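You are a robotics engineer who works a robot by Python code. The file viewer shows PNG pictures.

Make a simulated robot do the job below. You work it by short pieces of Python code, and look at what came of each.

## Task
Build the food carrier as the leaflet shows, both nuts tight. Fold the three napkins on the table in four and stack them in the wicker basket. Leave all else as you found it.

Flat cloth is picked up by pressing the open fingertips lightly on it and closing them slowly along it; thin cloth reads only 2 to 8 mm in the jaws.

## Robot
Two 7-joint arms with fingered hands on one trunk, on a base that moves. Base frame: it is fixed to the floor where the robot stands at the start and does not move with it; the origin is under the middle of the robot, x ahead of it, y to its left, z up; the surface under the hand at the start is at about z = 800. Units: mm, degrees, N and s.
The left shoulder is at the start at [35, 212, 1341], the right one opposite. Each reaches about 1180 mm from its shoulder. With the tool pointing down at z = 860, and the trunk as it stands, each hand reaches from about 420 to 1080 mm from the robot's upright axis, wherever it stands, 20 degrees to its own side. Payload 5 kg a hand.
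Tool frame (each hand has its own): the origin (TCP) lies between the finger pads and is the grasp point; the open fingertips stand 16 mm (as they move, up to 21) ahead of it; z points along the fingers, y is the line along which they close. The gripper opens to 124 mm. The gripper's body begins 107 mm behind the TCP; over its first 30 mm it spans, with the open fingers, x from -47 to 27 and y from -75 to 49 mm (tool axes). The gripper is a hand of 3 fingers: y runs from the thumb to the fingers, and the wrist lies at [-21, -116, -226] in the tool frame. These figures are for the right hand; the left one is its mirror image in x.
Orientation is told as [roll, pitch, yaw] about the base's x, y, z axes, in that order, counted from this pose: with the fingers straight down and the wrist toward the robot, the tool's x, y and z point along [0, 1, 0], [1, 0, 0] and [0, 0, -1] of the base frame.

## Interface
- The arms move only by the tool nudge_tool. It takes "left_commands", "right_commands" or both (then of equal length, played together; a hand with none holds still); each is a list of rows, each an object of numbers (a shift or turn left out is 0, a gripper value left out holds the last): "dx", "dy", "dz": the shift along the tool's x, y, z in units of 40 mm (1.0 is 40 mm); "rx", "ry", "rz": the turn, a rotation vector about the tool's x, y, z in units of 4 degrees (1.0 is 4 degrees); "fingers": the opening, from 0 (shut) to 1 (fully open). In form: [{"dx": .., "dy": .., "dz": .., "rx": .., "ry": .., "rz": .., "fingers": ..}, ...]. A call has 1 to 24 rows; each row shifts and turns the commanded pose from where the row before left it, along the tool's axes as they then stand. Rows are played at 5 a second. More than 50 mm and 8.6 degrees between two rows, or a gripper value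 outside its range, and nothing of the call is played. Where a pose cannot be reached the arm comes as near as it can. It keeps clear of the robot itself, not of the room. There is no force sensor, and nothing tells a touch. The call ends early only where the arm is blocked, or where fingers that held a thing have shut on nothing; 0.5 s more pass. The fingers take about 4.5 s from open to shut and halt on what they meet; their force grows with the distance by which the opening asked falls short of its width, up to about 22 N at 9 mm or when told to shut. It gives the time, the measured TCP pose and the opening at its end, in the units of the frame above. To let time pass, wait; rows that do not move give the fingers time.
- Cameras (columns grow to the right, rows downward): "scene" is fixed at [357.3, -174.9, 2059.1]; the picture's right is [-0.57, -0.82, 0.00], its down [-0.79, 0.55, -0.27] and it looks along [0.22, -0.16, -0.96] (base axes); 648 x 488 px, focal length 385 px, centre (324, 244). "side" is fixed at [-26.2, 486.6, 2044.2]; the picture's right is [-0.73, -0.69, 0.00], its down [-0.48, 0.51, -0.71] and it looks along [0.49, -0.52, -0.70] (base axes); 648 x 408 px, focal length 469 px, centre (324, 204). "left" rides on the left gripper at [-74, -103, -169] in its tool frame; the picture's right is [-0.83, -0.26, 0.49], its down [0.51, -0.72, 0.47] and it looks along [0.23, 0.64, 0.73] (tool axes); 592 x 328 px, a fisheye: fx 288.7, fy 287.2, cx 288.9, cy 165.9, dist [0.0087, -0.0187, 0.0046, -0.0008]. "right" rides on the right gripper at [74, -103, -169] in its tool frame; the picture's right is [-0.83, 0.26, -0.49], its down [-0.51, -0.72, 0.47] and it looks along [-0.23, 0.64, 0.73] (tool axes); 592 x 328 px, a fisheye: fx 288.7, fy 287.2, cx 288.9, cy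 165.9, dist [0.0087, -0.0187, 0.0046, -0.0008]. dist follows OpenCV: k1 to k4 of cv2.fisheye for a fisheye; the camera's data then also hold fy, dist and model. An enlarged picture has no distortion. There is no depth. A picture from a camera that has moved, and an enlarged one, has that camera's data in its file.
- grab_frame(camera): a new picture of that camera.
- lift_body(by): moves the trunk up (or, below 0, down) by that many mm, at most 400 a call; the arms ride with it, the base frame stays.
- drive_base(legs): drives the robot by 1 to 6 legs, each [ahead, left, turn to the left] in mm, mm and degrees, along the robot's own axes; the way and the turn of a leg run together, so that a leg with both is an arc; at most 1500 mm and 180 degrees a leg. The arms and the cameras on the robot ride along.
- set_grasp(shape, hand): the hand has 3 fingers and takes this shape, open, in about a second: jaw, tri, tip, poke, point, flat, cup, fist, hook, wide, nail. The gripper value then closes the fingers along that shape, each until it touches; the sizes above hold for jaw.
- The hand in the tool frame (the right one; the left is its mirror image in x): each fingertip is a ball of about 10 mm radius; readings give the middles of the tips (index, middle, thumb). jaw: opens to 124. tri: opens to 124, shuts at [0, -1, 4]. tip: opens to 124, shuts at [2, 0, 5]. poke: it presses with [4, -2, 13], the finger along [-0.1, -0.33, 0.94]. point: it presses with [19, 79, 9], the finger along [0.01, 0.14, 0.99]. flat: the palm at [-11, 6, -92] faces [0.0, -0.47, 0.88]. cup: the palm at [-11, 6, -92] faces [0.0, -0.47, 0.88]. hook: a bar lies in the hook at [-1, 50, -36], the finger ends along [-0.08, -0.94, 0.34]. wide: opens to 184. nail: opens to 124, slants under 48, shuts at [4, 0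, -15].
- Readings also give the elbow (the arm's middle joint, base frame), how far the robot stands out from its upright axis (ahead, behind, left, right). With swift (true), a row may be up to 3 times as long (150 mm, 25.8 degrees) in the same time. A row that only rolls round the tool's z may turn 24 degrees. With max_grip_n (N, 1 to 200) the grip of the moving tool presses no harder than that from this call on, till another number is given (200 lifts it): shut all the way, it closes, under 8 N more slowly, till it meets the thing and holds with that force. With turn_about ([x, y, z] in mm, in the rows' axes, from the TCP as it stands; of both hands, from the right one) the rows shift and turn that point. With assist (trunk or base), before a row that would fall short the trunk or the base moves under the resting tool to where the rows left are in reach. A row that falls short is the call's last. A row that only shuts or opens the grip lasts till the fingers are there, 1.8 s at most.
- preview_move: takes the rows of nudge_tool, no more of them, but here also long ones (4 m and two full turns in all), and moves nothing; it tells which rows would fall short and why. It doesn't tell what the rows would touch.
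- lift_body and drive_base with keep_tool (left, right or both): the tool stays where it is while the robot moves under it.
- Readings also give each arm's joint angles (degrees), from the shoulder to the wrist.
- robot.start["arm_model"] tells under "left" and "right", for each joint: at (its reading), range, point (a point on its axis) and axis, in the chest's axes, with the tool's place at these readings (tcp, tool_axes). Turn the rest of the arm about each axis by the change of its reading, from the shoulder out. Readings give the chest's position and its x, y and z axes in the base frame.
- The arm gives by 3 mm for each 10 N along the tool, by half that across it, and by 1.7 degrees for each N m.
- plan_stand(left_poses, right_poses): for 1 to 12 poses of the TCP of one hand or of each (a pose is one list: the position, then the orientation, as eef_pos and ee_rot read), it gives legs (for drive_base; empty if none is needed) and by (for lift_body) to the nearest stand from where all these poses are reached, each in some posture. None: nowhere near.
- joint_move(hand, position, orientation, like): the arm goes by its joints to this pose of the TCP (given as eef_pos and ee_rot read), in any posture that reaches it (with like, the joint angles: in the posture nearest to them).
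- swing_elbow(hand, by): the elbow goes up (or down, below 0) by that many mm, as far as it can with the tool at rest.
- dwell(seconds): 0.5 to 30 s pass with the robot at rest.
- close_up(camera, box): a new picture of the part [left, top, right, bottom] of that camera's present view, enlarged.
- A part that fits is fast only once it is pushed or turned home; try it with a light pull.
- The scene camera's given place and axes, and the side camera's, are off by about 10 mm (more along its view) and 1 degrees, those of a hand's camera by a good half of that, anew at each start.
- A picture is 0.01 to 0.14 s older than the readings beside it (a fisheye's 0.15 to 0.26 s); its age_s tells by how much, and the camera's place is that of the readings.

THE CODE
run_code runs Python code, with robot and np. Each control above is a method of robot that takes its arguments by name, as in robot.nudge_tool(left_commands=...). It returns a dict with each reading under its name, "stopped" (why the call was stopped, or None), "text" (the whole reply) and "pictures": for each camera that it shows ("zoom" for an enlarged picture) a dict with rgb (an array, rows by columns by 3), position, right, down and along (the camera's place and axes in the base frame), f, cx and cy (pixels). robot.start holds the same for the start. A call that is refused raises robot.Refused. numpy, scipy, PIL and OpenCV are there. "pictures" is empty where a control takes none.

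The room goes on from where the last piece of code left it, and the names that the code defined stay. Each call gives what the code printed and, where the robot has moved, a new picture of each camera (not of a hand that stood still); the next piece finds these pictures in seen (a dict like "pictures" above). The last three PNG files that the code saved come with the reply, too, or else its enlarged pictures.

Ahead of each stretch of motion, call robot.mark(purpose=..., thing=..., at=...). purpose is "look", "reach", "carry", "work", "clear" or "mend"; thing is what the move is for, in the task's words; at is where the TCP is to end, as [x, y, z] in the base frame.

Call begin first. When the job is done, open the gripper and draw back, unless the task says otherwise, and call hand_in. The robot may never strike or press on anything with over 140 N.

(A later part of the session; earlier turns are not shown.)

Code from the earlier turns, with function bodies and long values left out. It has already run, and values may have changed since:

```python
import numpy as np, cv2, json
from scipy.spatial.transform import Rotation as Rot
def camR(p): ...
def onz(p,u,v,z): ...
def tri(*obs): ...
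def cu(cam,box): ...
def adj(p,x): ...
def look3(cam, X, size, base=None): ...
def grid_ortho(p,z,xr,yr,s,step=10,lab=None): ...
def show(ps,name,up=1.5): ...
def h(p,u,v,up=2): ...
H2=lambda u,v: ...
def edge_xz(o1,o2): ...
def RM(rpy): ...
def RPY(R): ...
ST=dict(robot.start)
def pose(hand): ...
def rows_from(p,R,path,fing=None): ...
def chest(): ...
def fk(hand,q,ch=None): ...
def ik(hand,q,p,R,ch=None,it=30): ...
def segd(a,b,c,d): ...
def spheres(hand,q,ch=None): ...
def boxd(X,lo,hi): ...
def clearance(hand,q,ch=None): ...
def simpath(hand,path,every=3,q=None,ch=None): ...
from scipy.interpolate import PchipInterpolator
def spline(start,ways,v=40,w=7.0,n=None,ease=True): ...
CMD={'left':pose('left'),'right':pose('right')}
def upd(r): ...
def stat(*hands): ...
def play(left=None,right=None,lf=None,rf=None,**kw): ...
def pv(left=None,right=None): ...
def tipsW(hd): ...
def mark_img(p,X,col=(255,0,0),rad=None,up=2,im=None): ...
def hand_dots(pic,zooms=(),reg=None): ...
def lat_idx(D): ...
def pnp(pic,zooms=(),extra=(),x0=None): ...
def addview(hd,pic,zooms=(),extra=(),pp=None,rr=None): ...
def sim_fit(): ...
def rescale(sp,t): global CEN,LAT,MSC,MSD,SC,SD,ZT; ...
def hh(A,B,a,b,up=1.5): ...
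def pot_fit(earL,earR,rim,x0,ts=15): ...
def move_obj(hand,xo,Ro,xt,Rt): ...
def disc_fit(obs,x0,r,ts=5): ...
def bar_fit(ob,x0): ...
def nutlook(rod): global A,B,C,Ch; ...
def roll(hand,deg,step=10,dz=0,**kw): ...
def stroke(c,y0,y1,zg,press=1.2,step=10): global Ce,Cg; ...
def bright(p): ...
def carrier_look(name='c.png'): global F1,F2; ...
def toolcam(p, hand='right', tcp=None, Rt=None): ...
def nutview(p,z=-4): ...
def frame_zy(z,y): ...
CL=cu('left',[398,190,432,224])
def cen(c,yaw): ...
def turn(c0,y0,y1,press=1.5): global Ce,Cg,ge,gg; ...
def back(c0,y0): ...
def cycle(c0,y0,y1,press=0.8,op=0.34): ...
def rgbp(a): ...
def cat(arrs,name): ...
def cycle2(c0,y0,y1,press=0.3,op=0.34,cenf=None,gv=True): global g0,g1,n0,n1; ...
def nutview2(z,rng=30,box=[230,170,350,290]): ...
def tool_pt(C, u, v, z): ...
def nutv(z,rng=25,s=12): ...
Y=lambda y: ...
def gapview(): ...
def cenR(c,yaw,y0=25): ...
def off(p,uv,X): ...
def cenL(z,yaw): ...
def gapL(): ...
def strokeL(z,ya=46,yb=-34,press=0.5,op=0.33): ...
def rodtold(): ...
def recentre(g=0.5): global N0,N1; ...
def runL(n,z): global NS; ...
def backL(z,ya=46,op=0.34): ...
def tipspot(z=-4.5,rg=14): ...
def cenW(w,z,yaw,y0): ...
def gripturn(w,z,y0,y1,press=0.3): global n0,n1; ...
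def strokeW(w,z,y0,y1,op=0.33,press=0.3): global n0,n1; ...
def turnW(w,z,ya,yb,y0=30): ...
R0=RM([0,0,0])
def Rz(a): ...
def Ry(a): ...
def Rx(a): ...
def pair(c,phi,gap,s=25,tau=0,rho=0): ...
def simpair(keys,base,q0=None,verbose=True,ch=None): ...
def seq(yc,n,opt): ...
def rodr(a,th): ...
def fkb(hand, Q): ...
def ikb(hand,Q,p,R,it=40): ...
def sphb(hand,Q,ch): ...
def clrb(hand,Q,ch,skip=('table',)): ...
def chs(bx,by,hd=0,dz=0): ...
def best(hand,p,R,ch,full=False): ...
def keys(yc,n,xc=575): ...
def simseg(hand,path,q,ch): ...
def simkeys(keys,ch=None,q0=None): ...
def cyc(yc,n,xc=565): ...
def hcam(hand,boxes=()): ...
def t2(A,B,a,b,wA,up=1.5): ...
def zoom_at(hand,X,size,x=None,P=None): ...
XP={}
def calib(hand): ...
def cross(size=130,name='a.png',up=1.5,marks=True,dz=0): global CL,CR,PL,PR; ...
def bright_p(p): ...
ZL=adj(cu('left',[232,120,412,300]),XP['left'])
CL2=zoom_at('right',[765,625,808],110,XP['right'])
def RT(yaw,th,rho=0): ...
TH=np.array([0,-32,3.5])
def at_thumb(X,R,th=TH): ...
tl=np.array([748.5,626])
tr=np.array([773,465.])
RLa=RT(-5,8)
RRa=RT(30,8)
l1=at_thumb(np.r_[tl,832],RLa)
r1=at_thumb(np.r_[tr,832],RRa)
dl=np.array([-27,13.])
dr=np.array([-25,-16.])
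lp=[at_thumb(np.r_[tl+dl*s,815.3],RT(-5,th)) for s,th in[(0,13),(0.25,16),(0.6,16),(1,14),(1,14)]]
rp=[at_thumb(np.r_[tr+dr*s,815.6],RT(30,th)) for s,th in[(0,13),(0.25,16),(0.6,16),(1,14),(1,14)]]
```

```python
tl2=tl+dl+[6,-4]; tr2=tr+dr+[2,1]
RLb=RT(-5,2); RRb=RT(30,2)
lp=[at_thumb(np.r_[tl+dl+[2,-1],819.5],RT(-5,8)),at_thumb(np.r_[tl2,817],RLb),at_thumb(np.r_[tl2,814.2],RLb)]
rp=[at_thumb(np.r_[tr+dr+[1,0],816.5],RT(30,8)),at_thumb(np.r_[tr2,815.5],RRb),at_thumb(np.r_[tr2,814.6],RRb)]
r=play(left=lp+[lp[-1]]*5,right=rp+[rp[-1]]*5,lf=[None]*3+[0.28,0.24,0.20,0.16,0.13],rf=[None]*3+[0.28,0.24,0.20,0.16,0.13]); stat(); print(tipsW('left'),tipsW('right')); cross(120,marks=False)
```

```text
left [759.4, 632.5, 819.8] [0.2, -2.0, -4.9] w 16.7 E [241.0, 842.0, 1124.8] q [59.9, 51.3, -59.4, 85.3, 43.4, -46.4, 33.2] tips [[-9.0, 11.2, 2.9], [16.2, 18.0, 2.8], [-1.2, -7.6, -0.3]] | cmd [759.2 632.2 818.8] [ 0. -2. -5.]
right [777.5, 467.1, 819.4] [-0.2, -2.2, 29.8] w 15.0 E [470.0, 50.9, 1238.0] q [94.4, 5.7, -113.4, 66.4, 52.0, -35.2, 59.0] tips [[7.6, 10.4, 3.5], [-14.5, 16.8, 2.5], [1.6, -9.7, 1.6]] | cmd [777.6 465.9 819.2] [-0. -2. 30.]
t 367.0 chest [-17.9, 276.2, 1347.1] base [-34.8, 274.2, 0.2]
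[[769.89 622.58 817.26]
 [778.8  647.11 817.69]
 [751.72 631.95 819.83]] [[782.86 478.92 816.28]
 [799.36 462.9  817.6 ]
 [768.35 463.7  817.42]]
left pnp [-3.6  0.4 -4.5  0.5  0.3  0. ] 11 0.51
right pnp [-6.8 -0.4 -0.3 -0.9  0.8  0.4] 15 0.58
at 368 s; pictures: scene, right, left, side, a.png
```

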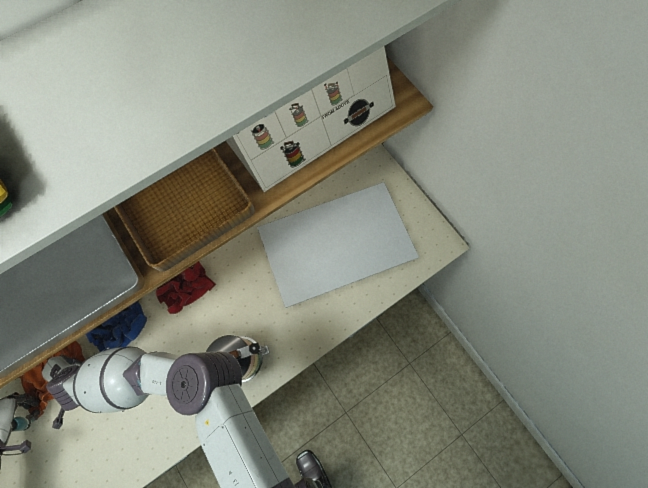

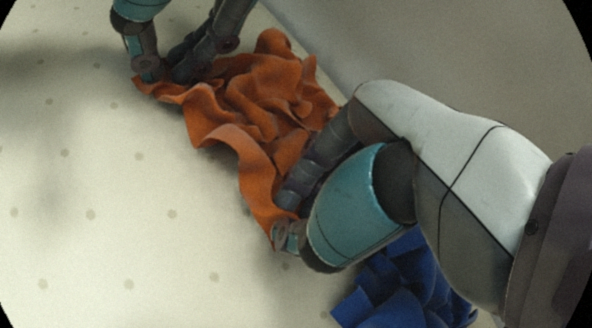

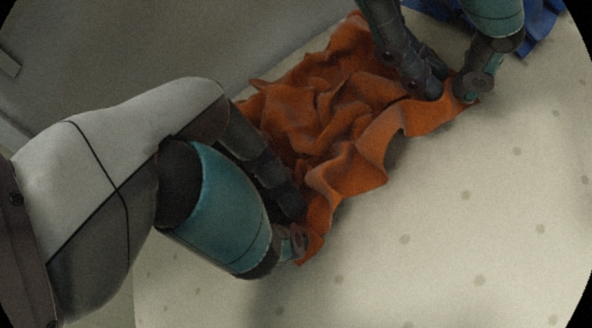

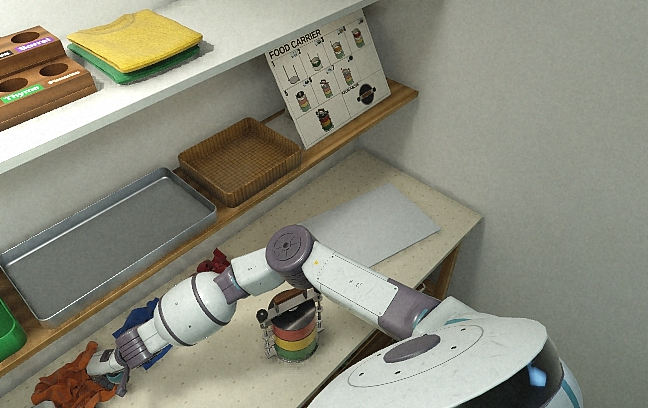

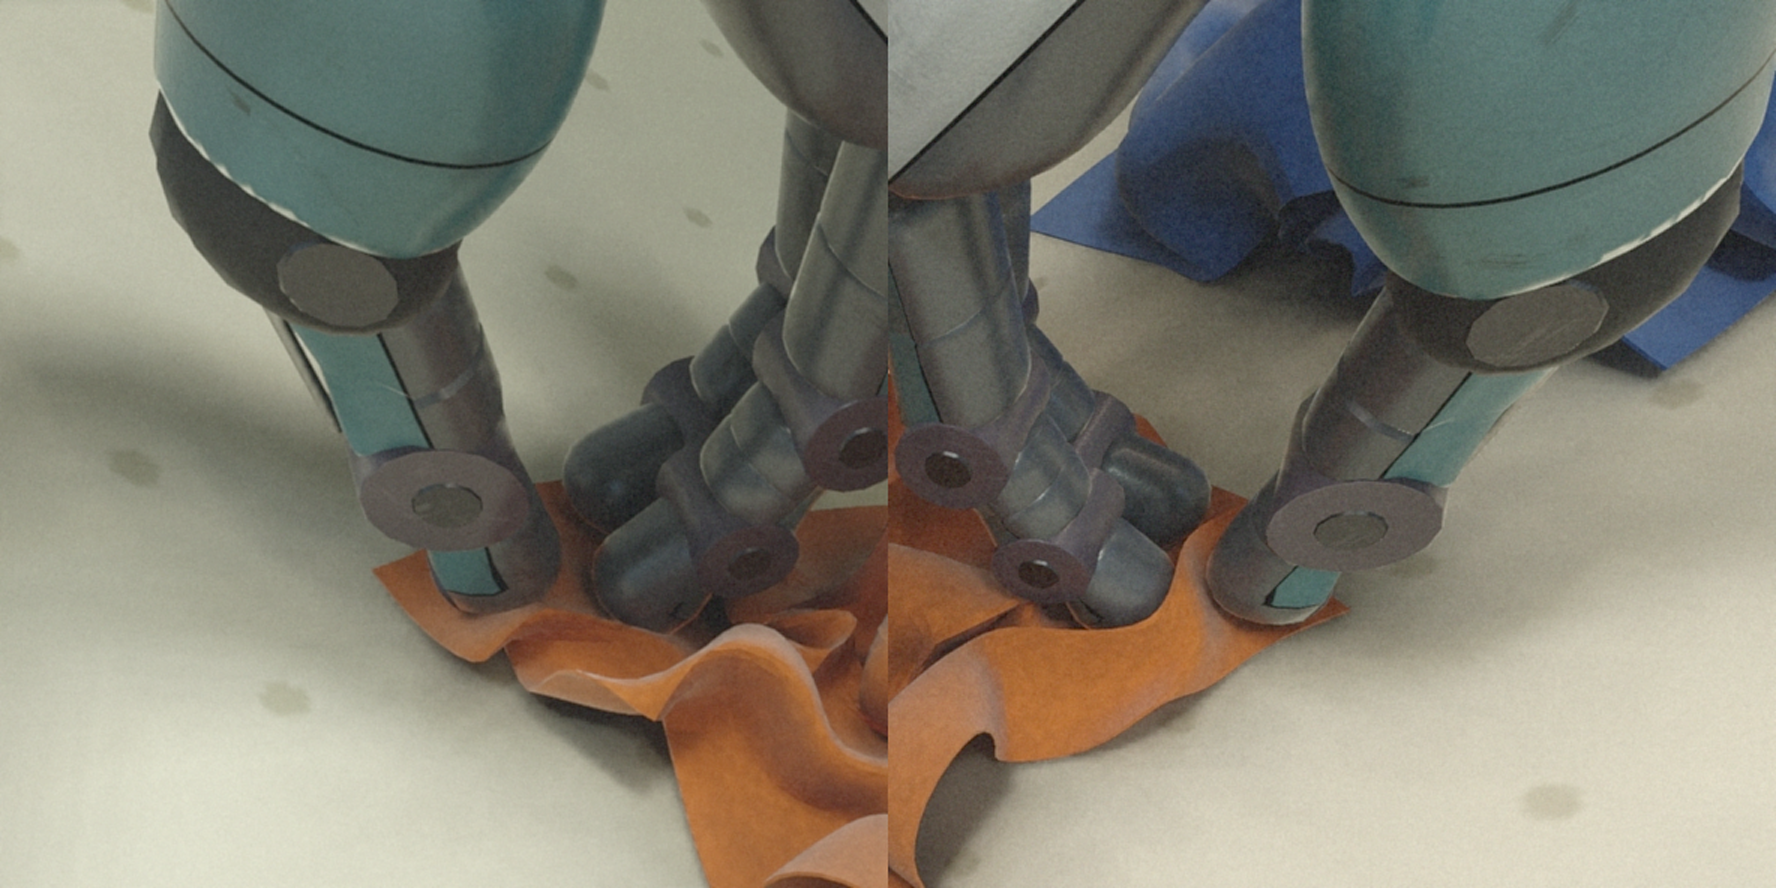

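```python
ZL=adj(cu('left',[232,150,392,310]),XP['left'])
show([bright_p(ZL)],'a.png',1.5)
print(onz(*h(CL,373,571,1.5),803),onz(*h(CL,478,661,1.5),802),onz(*h(CL,548,482,1.5),803))
cat([grid_ortho(bright_p(zoom_at('right',[760,625,806],120,XP['right'])),803,(700,820),(570,680),5,10,20)],'b.png')
```

```text
[724.42 638.22 803.  ] [731.7  617.28 802.  ] [764.69 655.03 803.  ]
at 368 s; pictures: a.png, b.png
```

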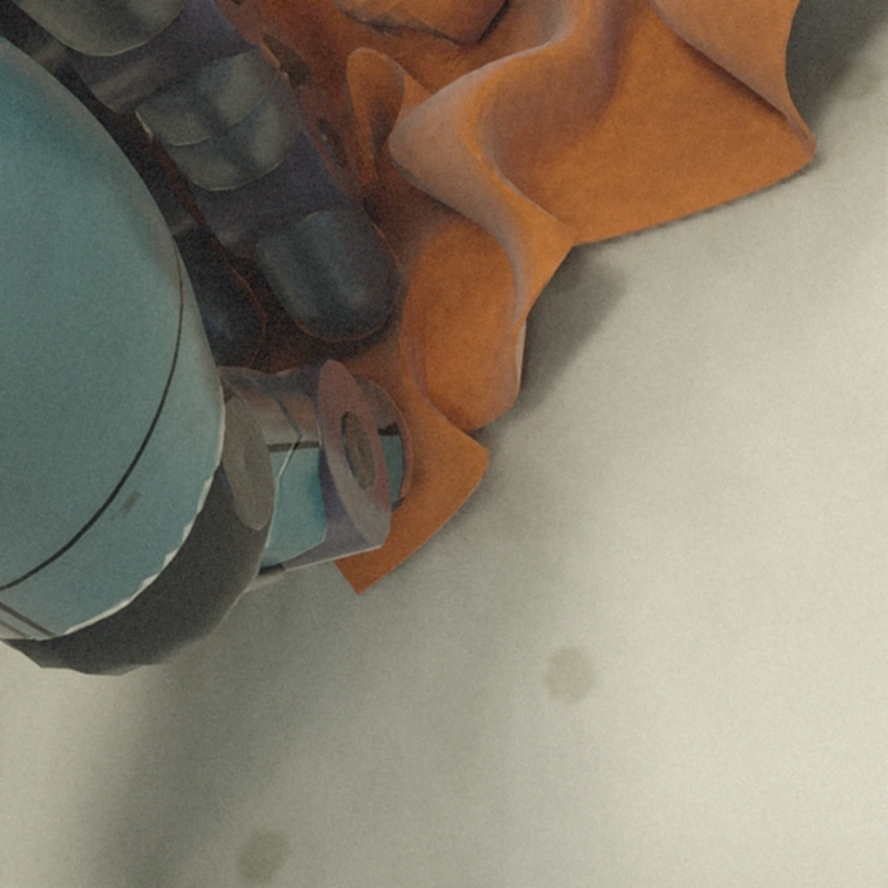

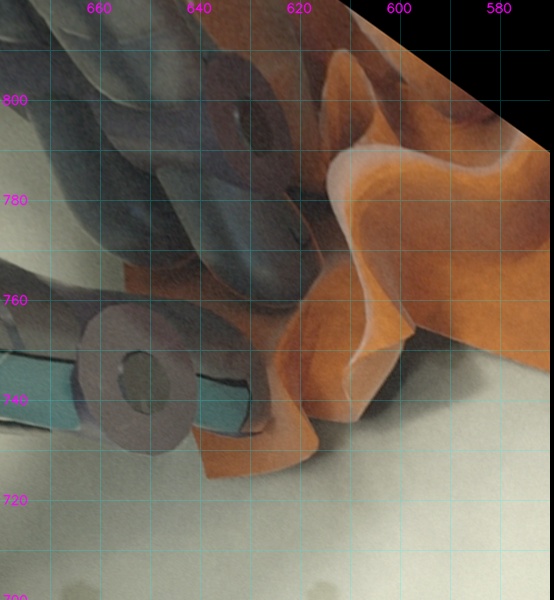

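```python
tl3=np.array([738.5,635]); Rq=RT(-5,4)
pl=CMD['left'][0]; c=at_thumb(np.r_[tl3,812.5],Rq)[0]; print(c)
lp=[(pl+[0,0,9],RLb),(pl+[0,0,9],RLb),(c+[0,0,12],Rq),(c+[0,0,4],Rq),(c,Rq)]; lf=[None,0.32,None,None,None]
for k,f in enumerate([0.29,0.26,0.23,0.20,0.17]):
    lp.append((c+[0,0,-0.5*(k+1)],RT(-5,4+0.7*(k+1)))); lf.append(f)
pr=CMD['right'][0]
rp=[(pr+[0,0,-1.5],RRb)]*len(lp); rf=[None,0.0]
r=play(left=lp,right=rp,lf=lf,rf=rf); stat(); print(tipsW('left'),tipsW('right')); cross(110,marks=False)
```

```text
[770.06 632.24 818.22]
left [770.2, 631.2, 817.7] [0.0, -7.5, -5.0] w 17.3 E [232.0, 841.1, 1114.1] q [57.3, 51.1, -57.5, 85.4, 38.0, -41.2, 36.0] tips [[-8.9, 11.4, 2.3], [15.8, 16.5, 3.2], [-1.2, -7.6, -0.3]] | cmd [770.1 632.2 815.7] [ 0.  -7.5 -5. ]
right [776.9, 466.0, 820.1] [-0.1, -2.2, 29.8] w 2.7 E [469.8, 50.1, 1238.0] q [94.4, 5.7, -113.3, 66.5, 52.1, -35.2, 58.9] tips [[9.8, 9.3, 4.5], [-14.5, 7.1, 2.3], [0.7, -7.8, 1.5]] | cmd [777.6 465.9 817.7] [-0. -2. 30.]
t 370.6 chest [-19.1, 275.5, 1347.1] base [-34.8, 274.1, 0.2]
[[780.98 621.32 816.91]
 [788.29 645.48 816.68]
 [762.55 630.66 817.01]] [[780.25 479.2  815.94]
 [790.34 456.98 818.1 ]
 [769.84 462.76 818.3 ]]
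left pnp [-4.3  0.2 -4.8  0.5  0.1  0. ] 11 0.48
right pnp [-6.9  0.1  0.4 -0.9  0.8  0.5] 18 0.37
at 371 s; pictures: scene, right, left, side, a.png
```

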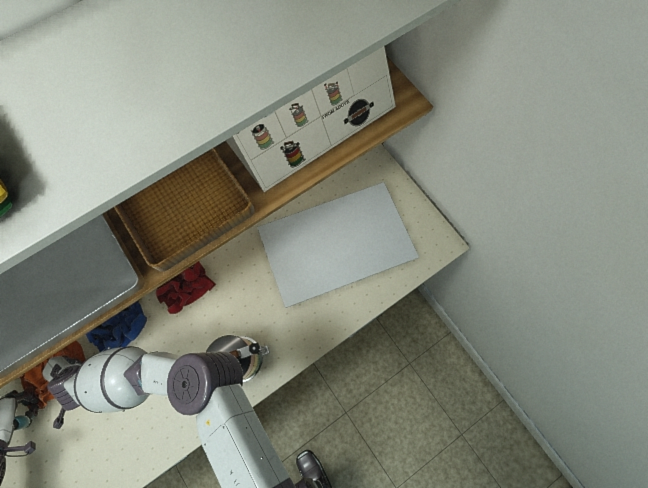

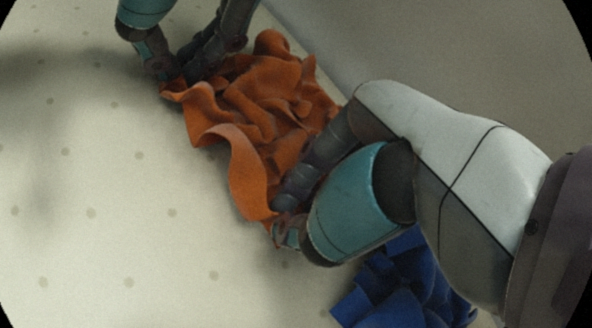

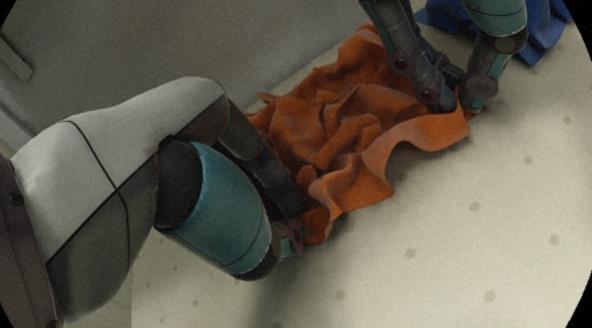

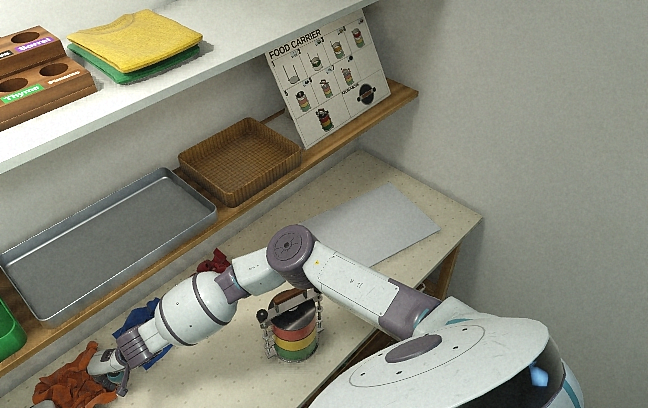

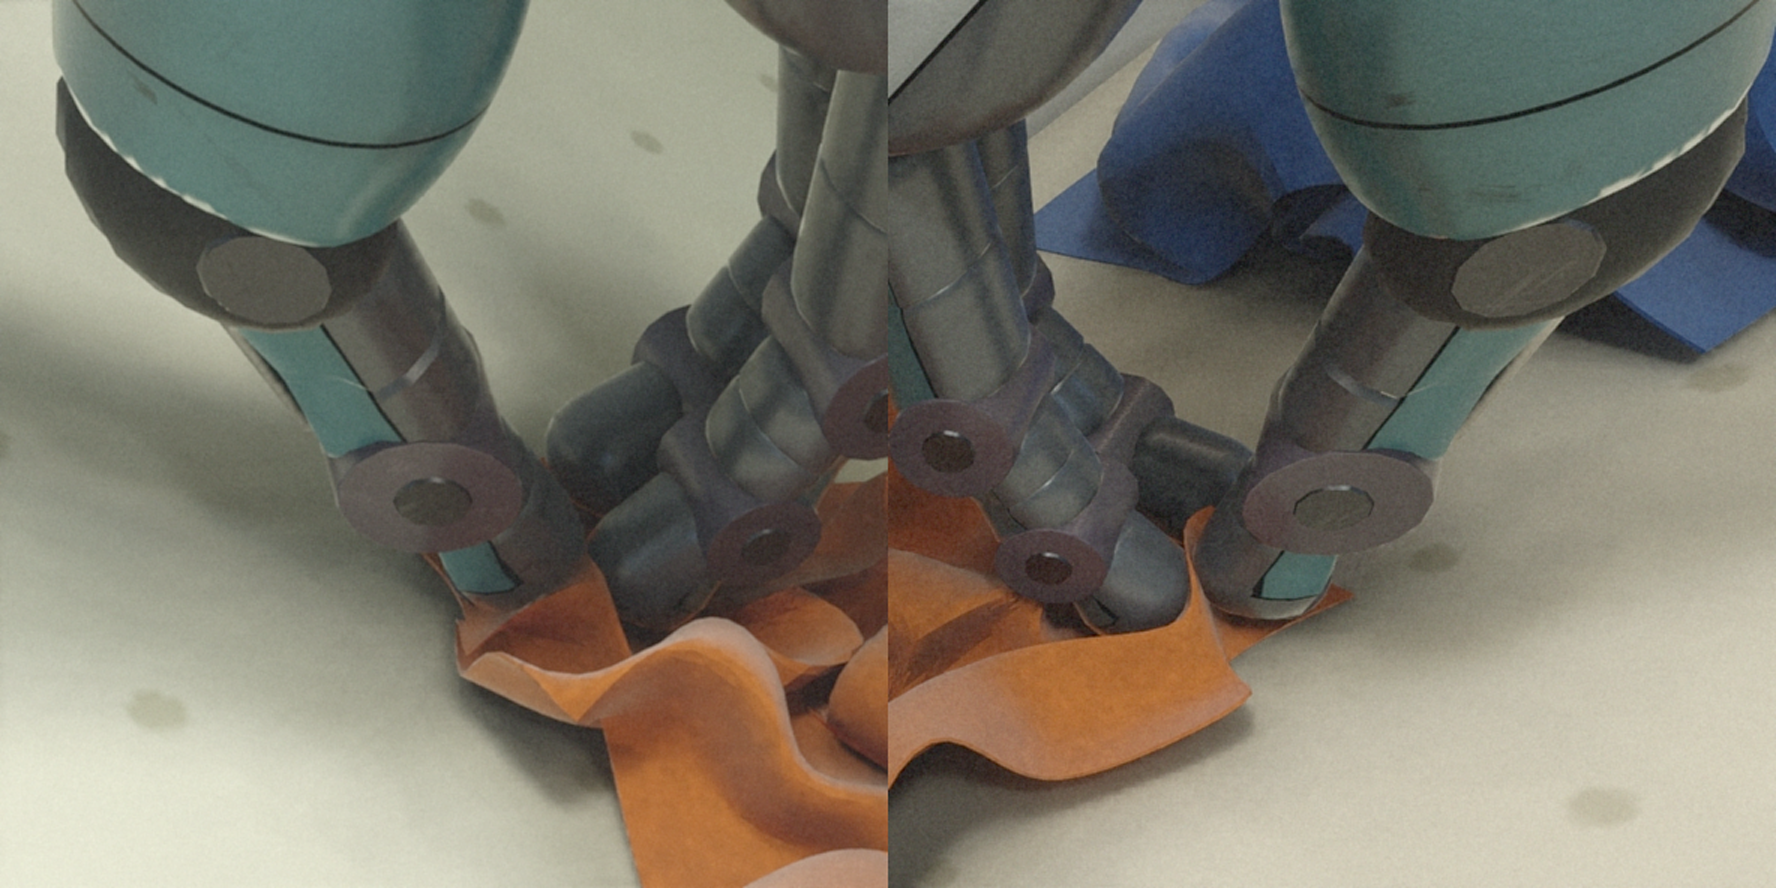

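```python
a,Ra=CMD['left']; b,Rb=CMD['right']
r=play(left=[(a,Ra)],lf=[0.0]); print(ST['left_width'],ST['left_fingertips'])
robot.mark(purpose='carry',thing='orange napkin',at=[740,450,845])
lp=[(a+[0,0,7],Ra),(a+[-8,3,17],Ra),(a+[-25,10,28],Ra),(a+[-30,12,30],Ra)]; rp=[(b+[0,0,6],Rb),(b+[-8,-3,16],Rb),(b+[-30,-10,26],Rb),(b+[-37,-12,28],Rb)]
r=play(left=lp,right=rp); stat(); print(r['stopped']); cross(130,marks=False,dz=-15)
```

```text
10.5 [[-9.4, 10.4, 3.0], [15.0, 9.7, 0.3], [-1.5, -5.9, 0.1]]
left [740.6, 644.1, 846.6] [0.0, -7.4, -5.0] w 5.4 E [206.0, 867.9, 1133.0] q [55.9, 56.0, -56.0, 92.4, 38.5, -43.3, 37.8] tips [[-8.6, 10.1, 3.6], [15.1, 8.8, 1.8], [0.0, -5.0, 0.9]] | cmd [740.1 644.2 845.7] [ 0.  -7.5 -5. ]
right [740.1, 454.1, 845.7] [-0.2, -2.2, 29.8] w 2.4 E [470.9, 12.8, 1257.0] q [96.7, 10.3, -112.6, 77.6, 46.9, -40.0, 65.4] tips [[9.6, 9.3, 5.0], [-15.4, 6.2, 2.6], [0.7, -7.8, 1.5]] | cmd [740.6 453.9 845.7] [-0. -2. 30.]
t 373.2 chest [-17.4, 276.4, 1346.6] base [-34.7, 274.2, 0.2]
None
left pnp [-2.9  1.1 -3.8  0.4  0.3  0. ] 9 0.43
right pnp [-6.7 -0.6 -0.4 -0.8  0.7  0.4] 19 0.41
at 373 s; pictures: scene, right, left, side, a.png
```

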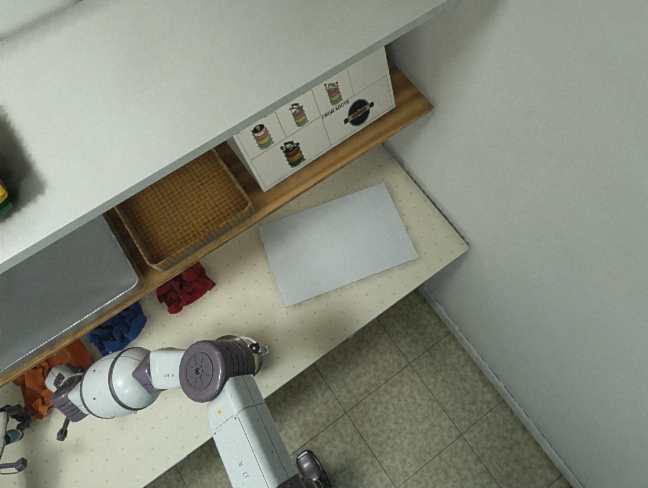

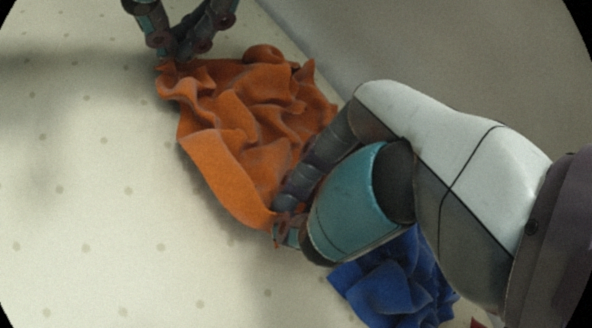

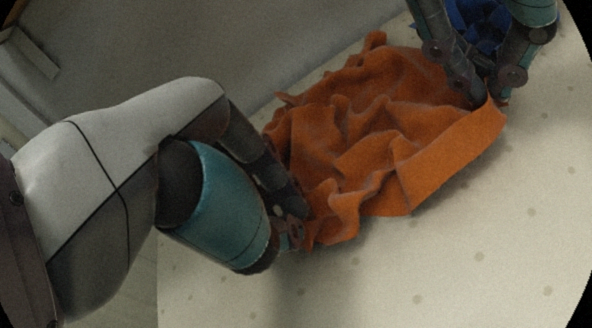

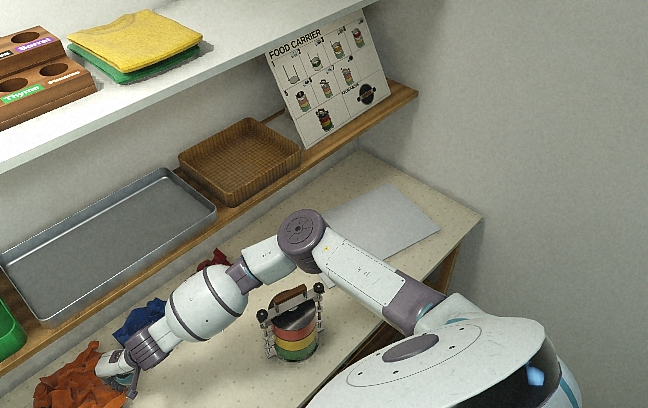

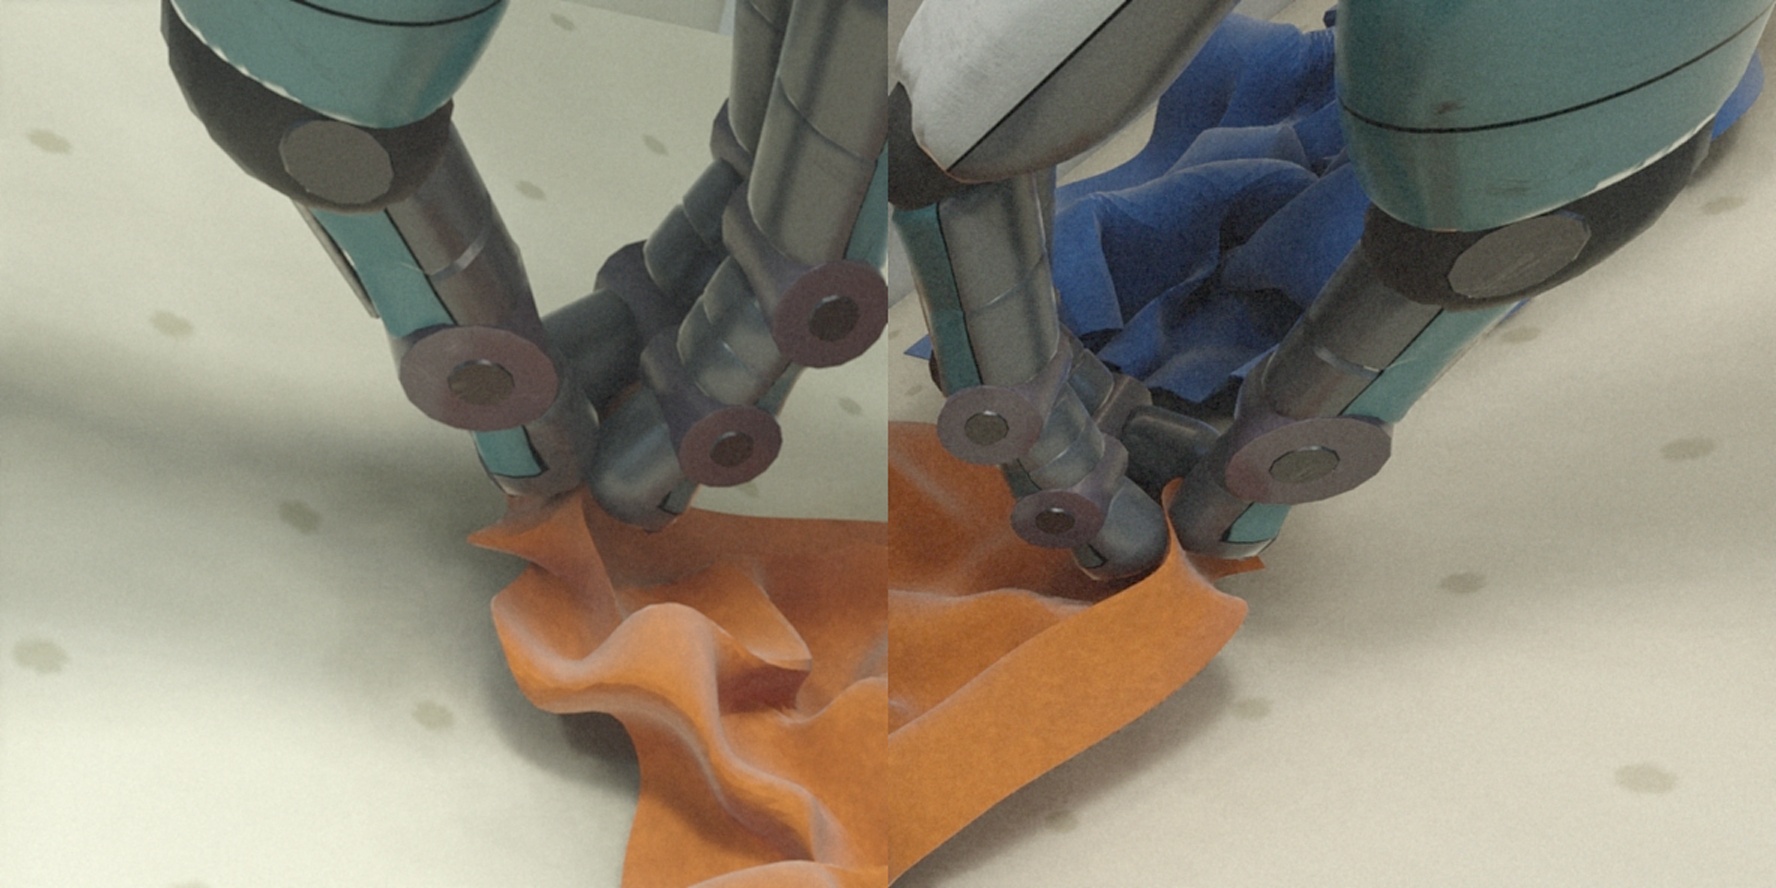

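```python
def pairpath(keys,v=35,w=7,n=None):
    L=[k[0] for k in keys]; R_=[k[1] for k in keys]
    if n is None: n=max(len(spline(CMD['left'],L,v,w)),len(spline(CMD['right'],R_,v,w)))
    # common timing: interpolate both hands on the same parameter
    from scipy.spatial.transform import Slerp
    A=[CMD['left']]+L; B=[CMD['right']]+R_
    ang=lambda a,b:np.degrees(Rot.from_matrix(a.T@b).magnitude())
    cost=[max(max(np.linalg.norm(S[i+1][0]-S[i][0])/v,ang(S[i][1],S[i+1][1])/w) for S in(A,B))+1e-3 for i in range(len(keys))]
    T=np.r_[0,np.cumsum(cost)]; tt=np.linspace(0,T[-1],400); F=[]; c=np.zeros(399)
    for S in(A,B):
        f=PchipInterpolator(T,np.array([s[0] for s in S]),axis=0); sl=Slerp(T,Rot.from_matrix(np.array([s[1] for s in S]))); F.append((f,sl))
        Q=sl(tt); c=np.maximum(c,np.maximum(np.linalg.norm(np.diff(f(tt),axis=0),axis=1)/v,np.degrees((Q[:-1].inv()*Q[1:]).magnitude())/w))
    C=np.r_[0,np.cumsum(c+1e-9)]; n=max(1,int(np.ceil(C[-1]+(1 if C[-1]>1.5 else 0)))); wt=np.ones(n)
    if n>2: wt[0]=wt[-1]=0.5
    ts=np.clip(np.interp(np.cumsum(wt)/wt.sum()*C[-1],C,tt),0,T[-1])
    return [[(f(t),sl(t).as_matrix()) for t in ts] for f,sl in F]
def check(lp,rp):
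    if lp: print('L',simseg('left',lp,ST['left_joint angles'],chest())[1])
    if rp: print('R',simseg('right',rp,ST['right_joint angles'],chest())[1])
    a={}
    n=max(len(lp or []),len(rp or []))
    for hd,path in(('left',lp),('right',rp)):
        if path:
            path=list(path)+[path[-1]]*(n-len(path))
            if n>24: path=[path[int(round(i))] for i in np.linspace(0,n-1,24)]
            a[hd+'_commands']=rows_from(*CMD[hd],path)
    t=robot.preview_move(**a)['text']; ok='every row is in reach' in t
    if not ok: print(t)
    return ok
def gopair(keys,v=35,w=7,hold=1,run=True,**kw):
    lp,rp=pairpath(keys,v,w); print('rows',len(lp))
    if check(lp,rp) and run:
        r=play(left=lp+[lp[-1]]*hold,right=rp+[rp[-1]]*hold,**kw); short(); 
        if r['stopped']: print('STOPPED',r['stopped'])
def short():
    for hd in('left','right'): print(hd[0],ST[hd+'_eef_pos'],ST[hd+'_ee_rot'],'w',ST[hd+'_width'],'E',np.round(ST[hd+'_elbow']),'tips',ST[hd+'_fingertips'],'| cmd',CMD[hd][0].round(1))
    print('t',ST['clock'])
robot.mark(purpose='carry',thing='orange napkin',at=[610,435,960])
gopair([pair([675,550,865],-5,215,22,5),pair([635,550,960],-12,240,25,10)],v=30)
PL=calib('left'); PR=calib('right'); show([bright_p(PL),bright_p(PR)],'a.png',1.6)
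```

```text
rows 8
L err   0 clr   67 shelf   @7/8 mg  41 j4 q [64, 72, -61, 103, 82, -36, -14] E [142, 935, 1239]
R err   0 clr   64 shelf   @0/8 mg  34 j2 q [101, 15, -108, 109, 32, -76, 94] E [471, -29, 1298]
l [660.2, 667.1, 960.4] [4.3, -9.0, -37.3] w 5.1 E [ 143.  935. 1239.] tips [[-8.6, 10.1, 3.6], [15.4, 8.3, 2.7], [1.2, -4.1, 0.0]] | cmd [659.9 667.4 960. ]
r [609.5, 433.3, 959.2] [-4.3, -8.8, 13.4] w 2.4 E [ 472.  -27. 1301.] tips [[9.6, 9.3, 5.0], [-15.4, 6.2, 2.6], [0.7, -7.8, 1.5]] | cmd [610.1 432.6 960. ]
t 375.4
left pnp [-1.2 -0.9 -4.5  0.3  0.3 -0.2] 40 0.64
right pnp [-7.2 -0.8  1.8 -0.9  1.   0.2] 43 0.6
at 375 s; pictures: scene, right, left, side, a.png
```

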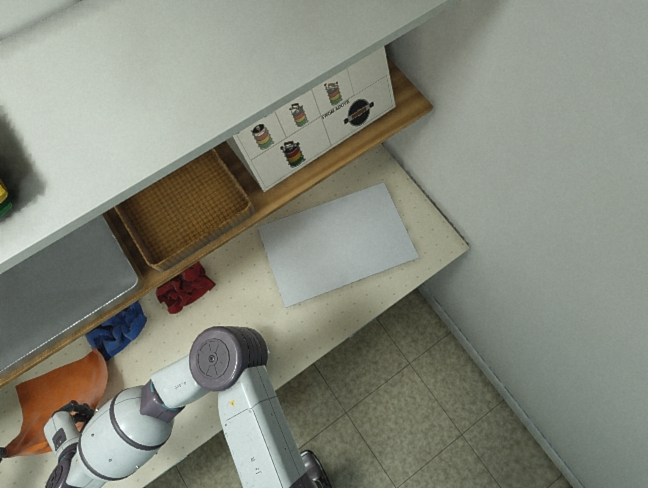

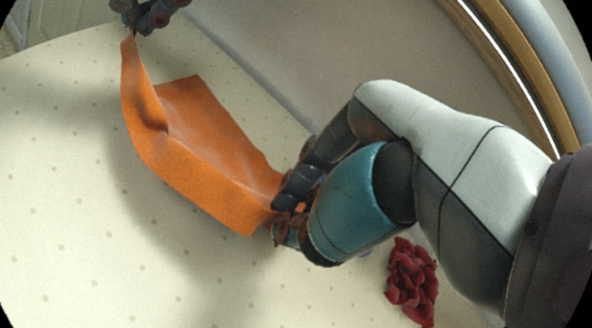

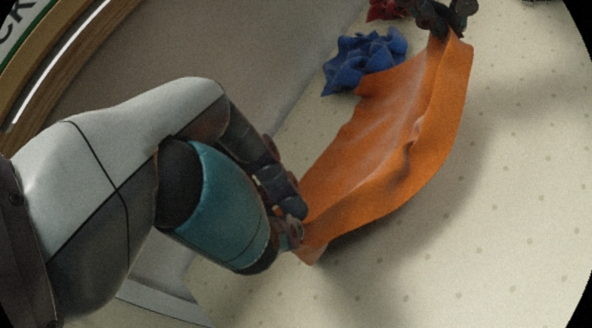

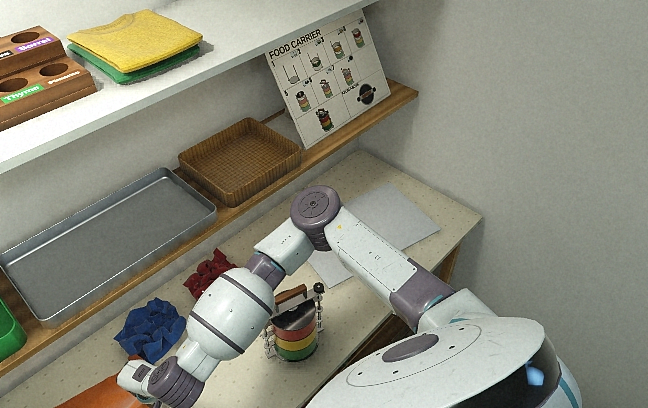

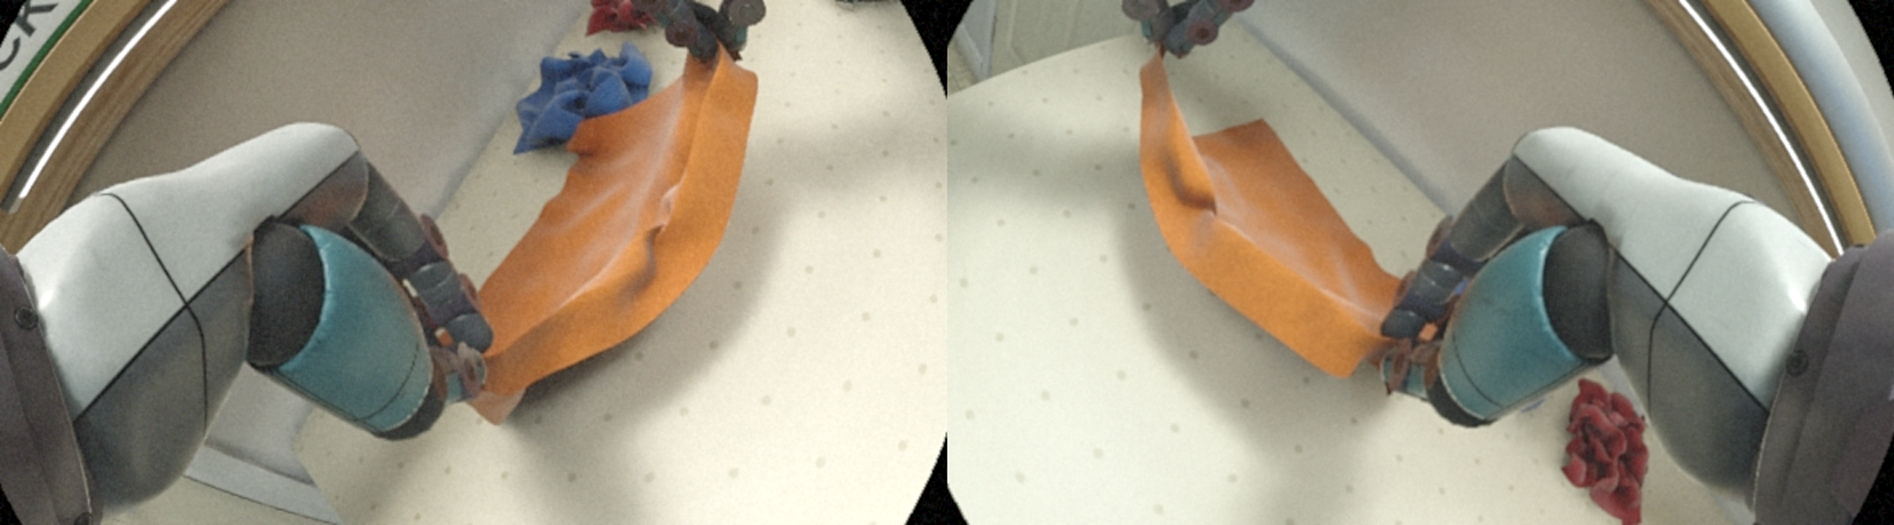

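```python
print('kink',tri(h(PL,660,228,1.6),h(PR,1215-947,213,1.6)))
print('farL',onz(*h(PR,1262-947,120,1.6),801),'farR',onz(*h(PL,568,150,1.6),803))
Sa=look3('scene',[720,550,830],420); show([Sa],'a.png',1.5)
A_=zoom_at('right',[660,640,930],150,XP['right']); B_=zoom_at('left',[615,455,930],150,XP['left'])
show([bright_p(A_),bright_p(B_)],'b.png',1.4)
```

```text
kink (array([616.42, 555.3 , 913.91]), [0.4, 0.4])
farL [849.44 659.82 801.  ] farR [828.87 400.43 803.  ]
at 375 s; pictures: a.png, b.png
```

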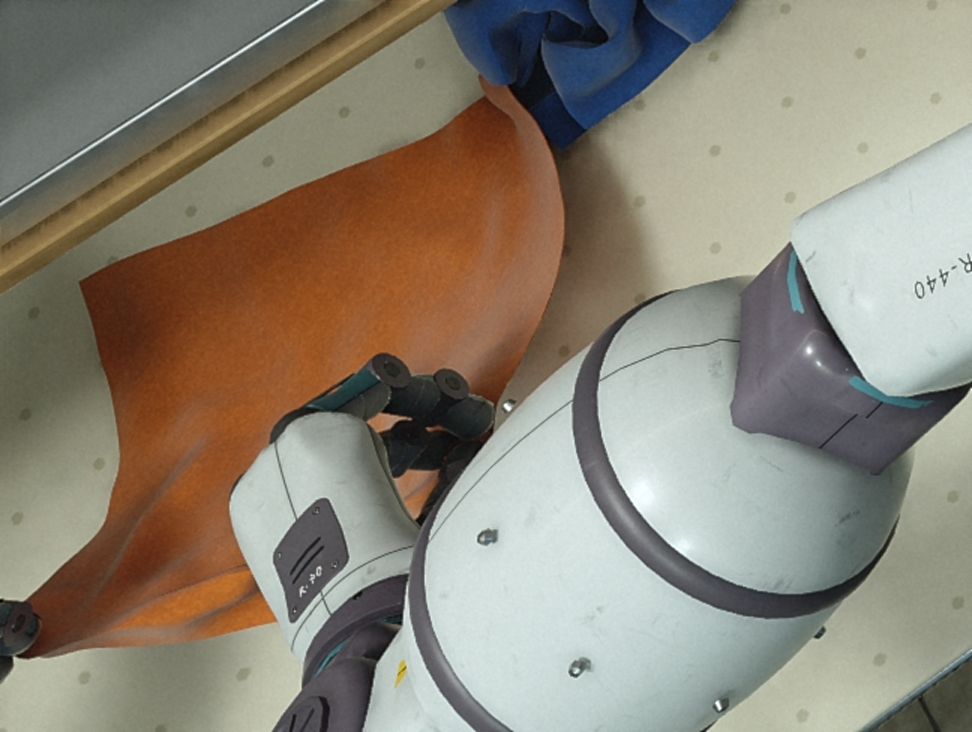

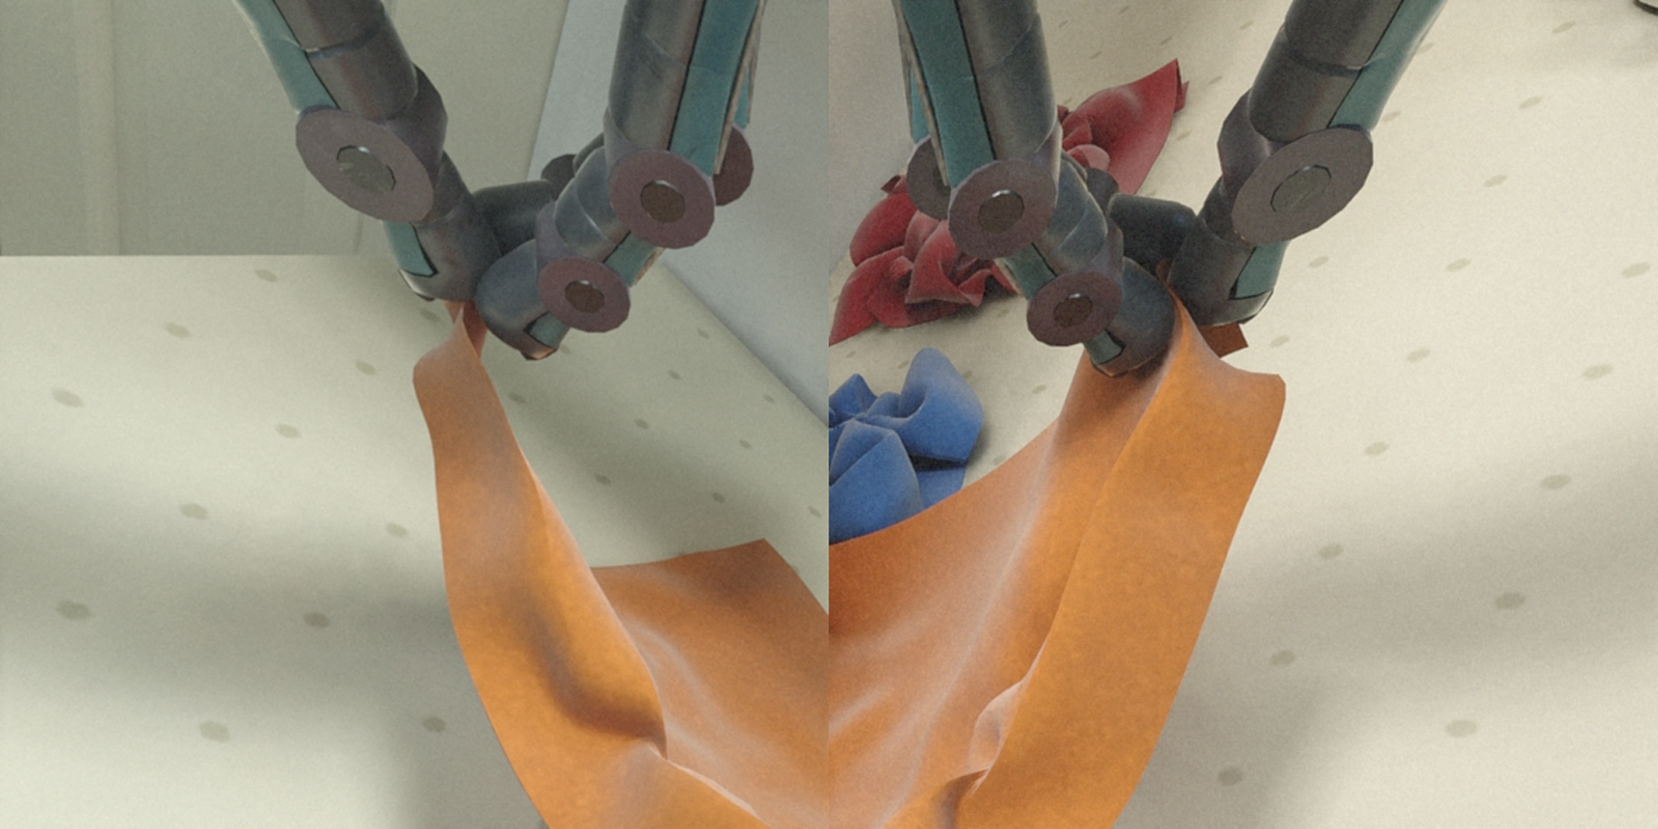

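```python
NF=-15; U=Rz(NF)@np.array([1.,0,0]); V=Rz(NF)@np.array([0,1.,0]); C0=np.array([495.,569,0])
def S(s,z,gap=249,split=25,tau=0,v=0): return pair(C0+U*s+V*v+[0,0,z],NF,gap,split,tau)
robot.mark(purpose='carry',thing='orange napkin',at=S(-15,1095)[1][0].tolist())
gopair([S(50,1040,246,25,5),S(-15,1098,249,25,0)],v=28,hold=4)
PL=calib('left'); PR=calib('right'); show([bright_p(PL),bright_p(PR)],'a.png',1.6)
```

```text
rows 9
L err   0 clr   67 shelf   @0/9 mg  24 j4 q [69, 90, -56, 119, 97, -52, -14] E [35, 967, 1342]
R err   0 clr  111 shelf   @0/9 mg  17 j4 q [108, 13, -95, 126, 54, -94, 103] E [477, -7, 1363]
l [512.8, 693.0, 1097.9] [-0.2, -0.1, -39.7] w 5.1 E [  34.  967. 1342.] tips [[-8.6, 10.1, 3.6], [15.4, 8.3, 2.7], [1.2, -4.1, 0.0]] | cmd [ 512.7  693.1 1098. ]
r [448.0, 452.9, 1098.4] [-0.1, -0.1, 10.1] w 2.4 E [ 476.   -7. 1363.] tips [[9.6, 9.3, 5.0], [-15.4, 6.2, 2.6], [0.7, -7.8, 1.5]] | cmd [ 448.3  452.6 1098. ]
t 378.7
left pnp [ 1.6  0.7 -4.7  0.2  0.6 -0.2] 30 0.59
right pnp [-3.9 -0.9  3.5 -1.   1.1  0.3] 44 0.45
at 380 s; pictures: scene, right, left, side, a.png
```

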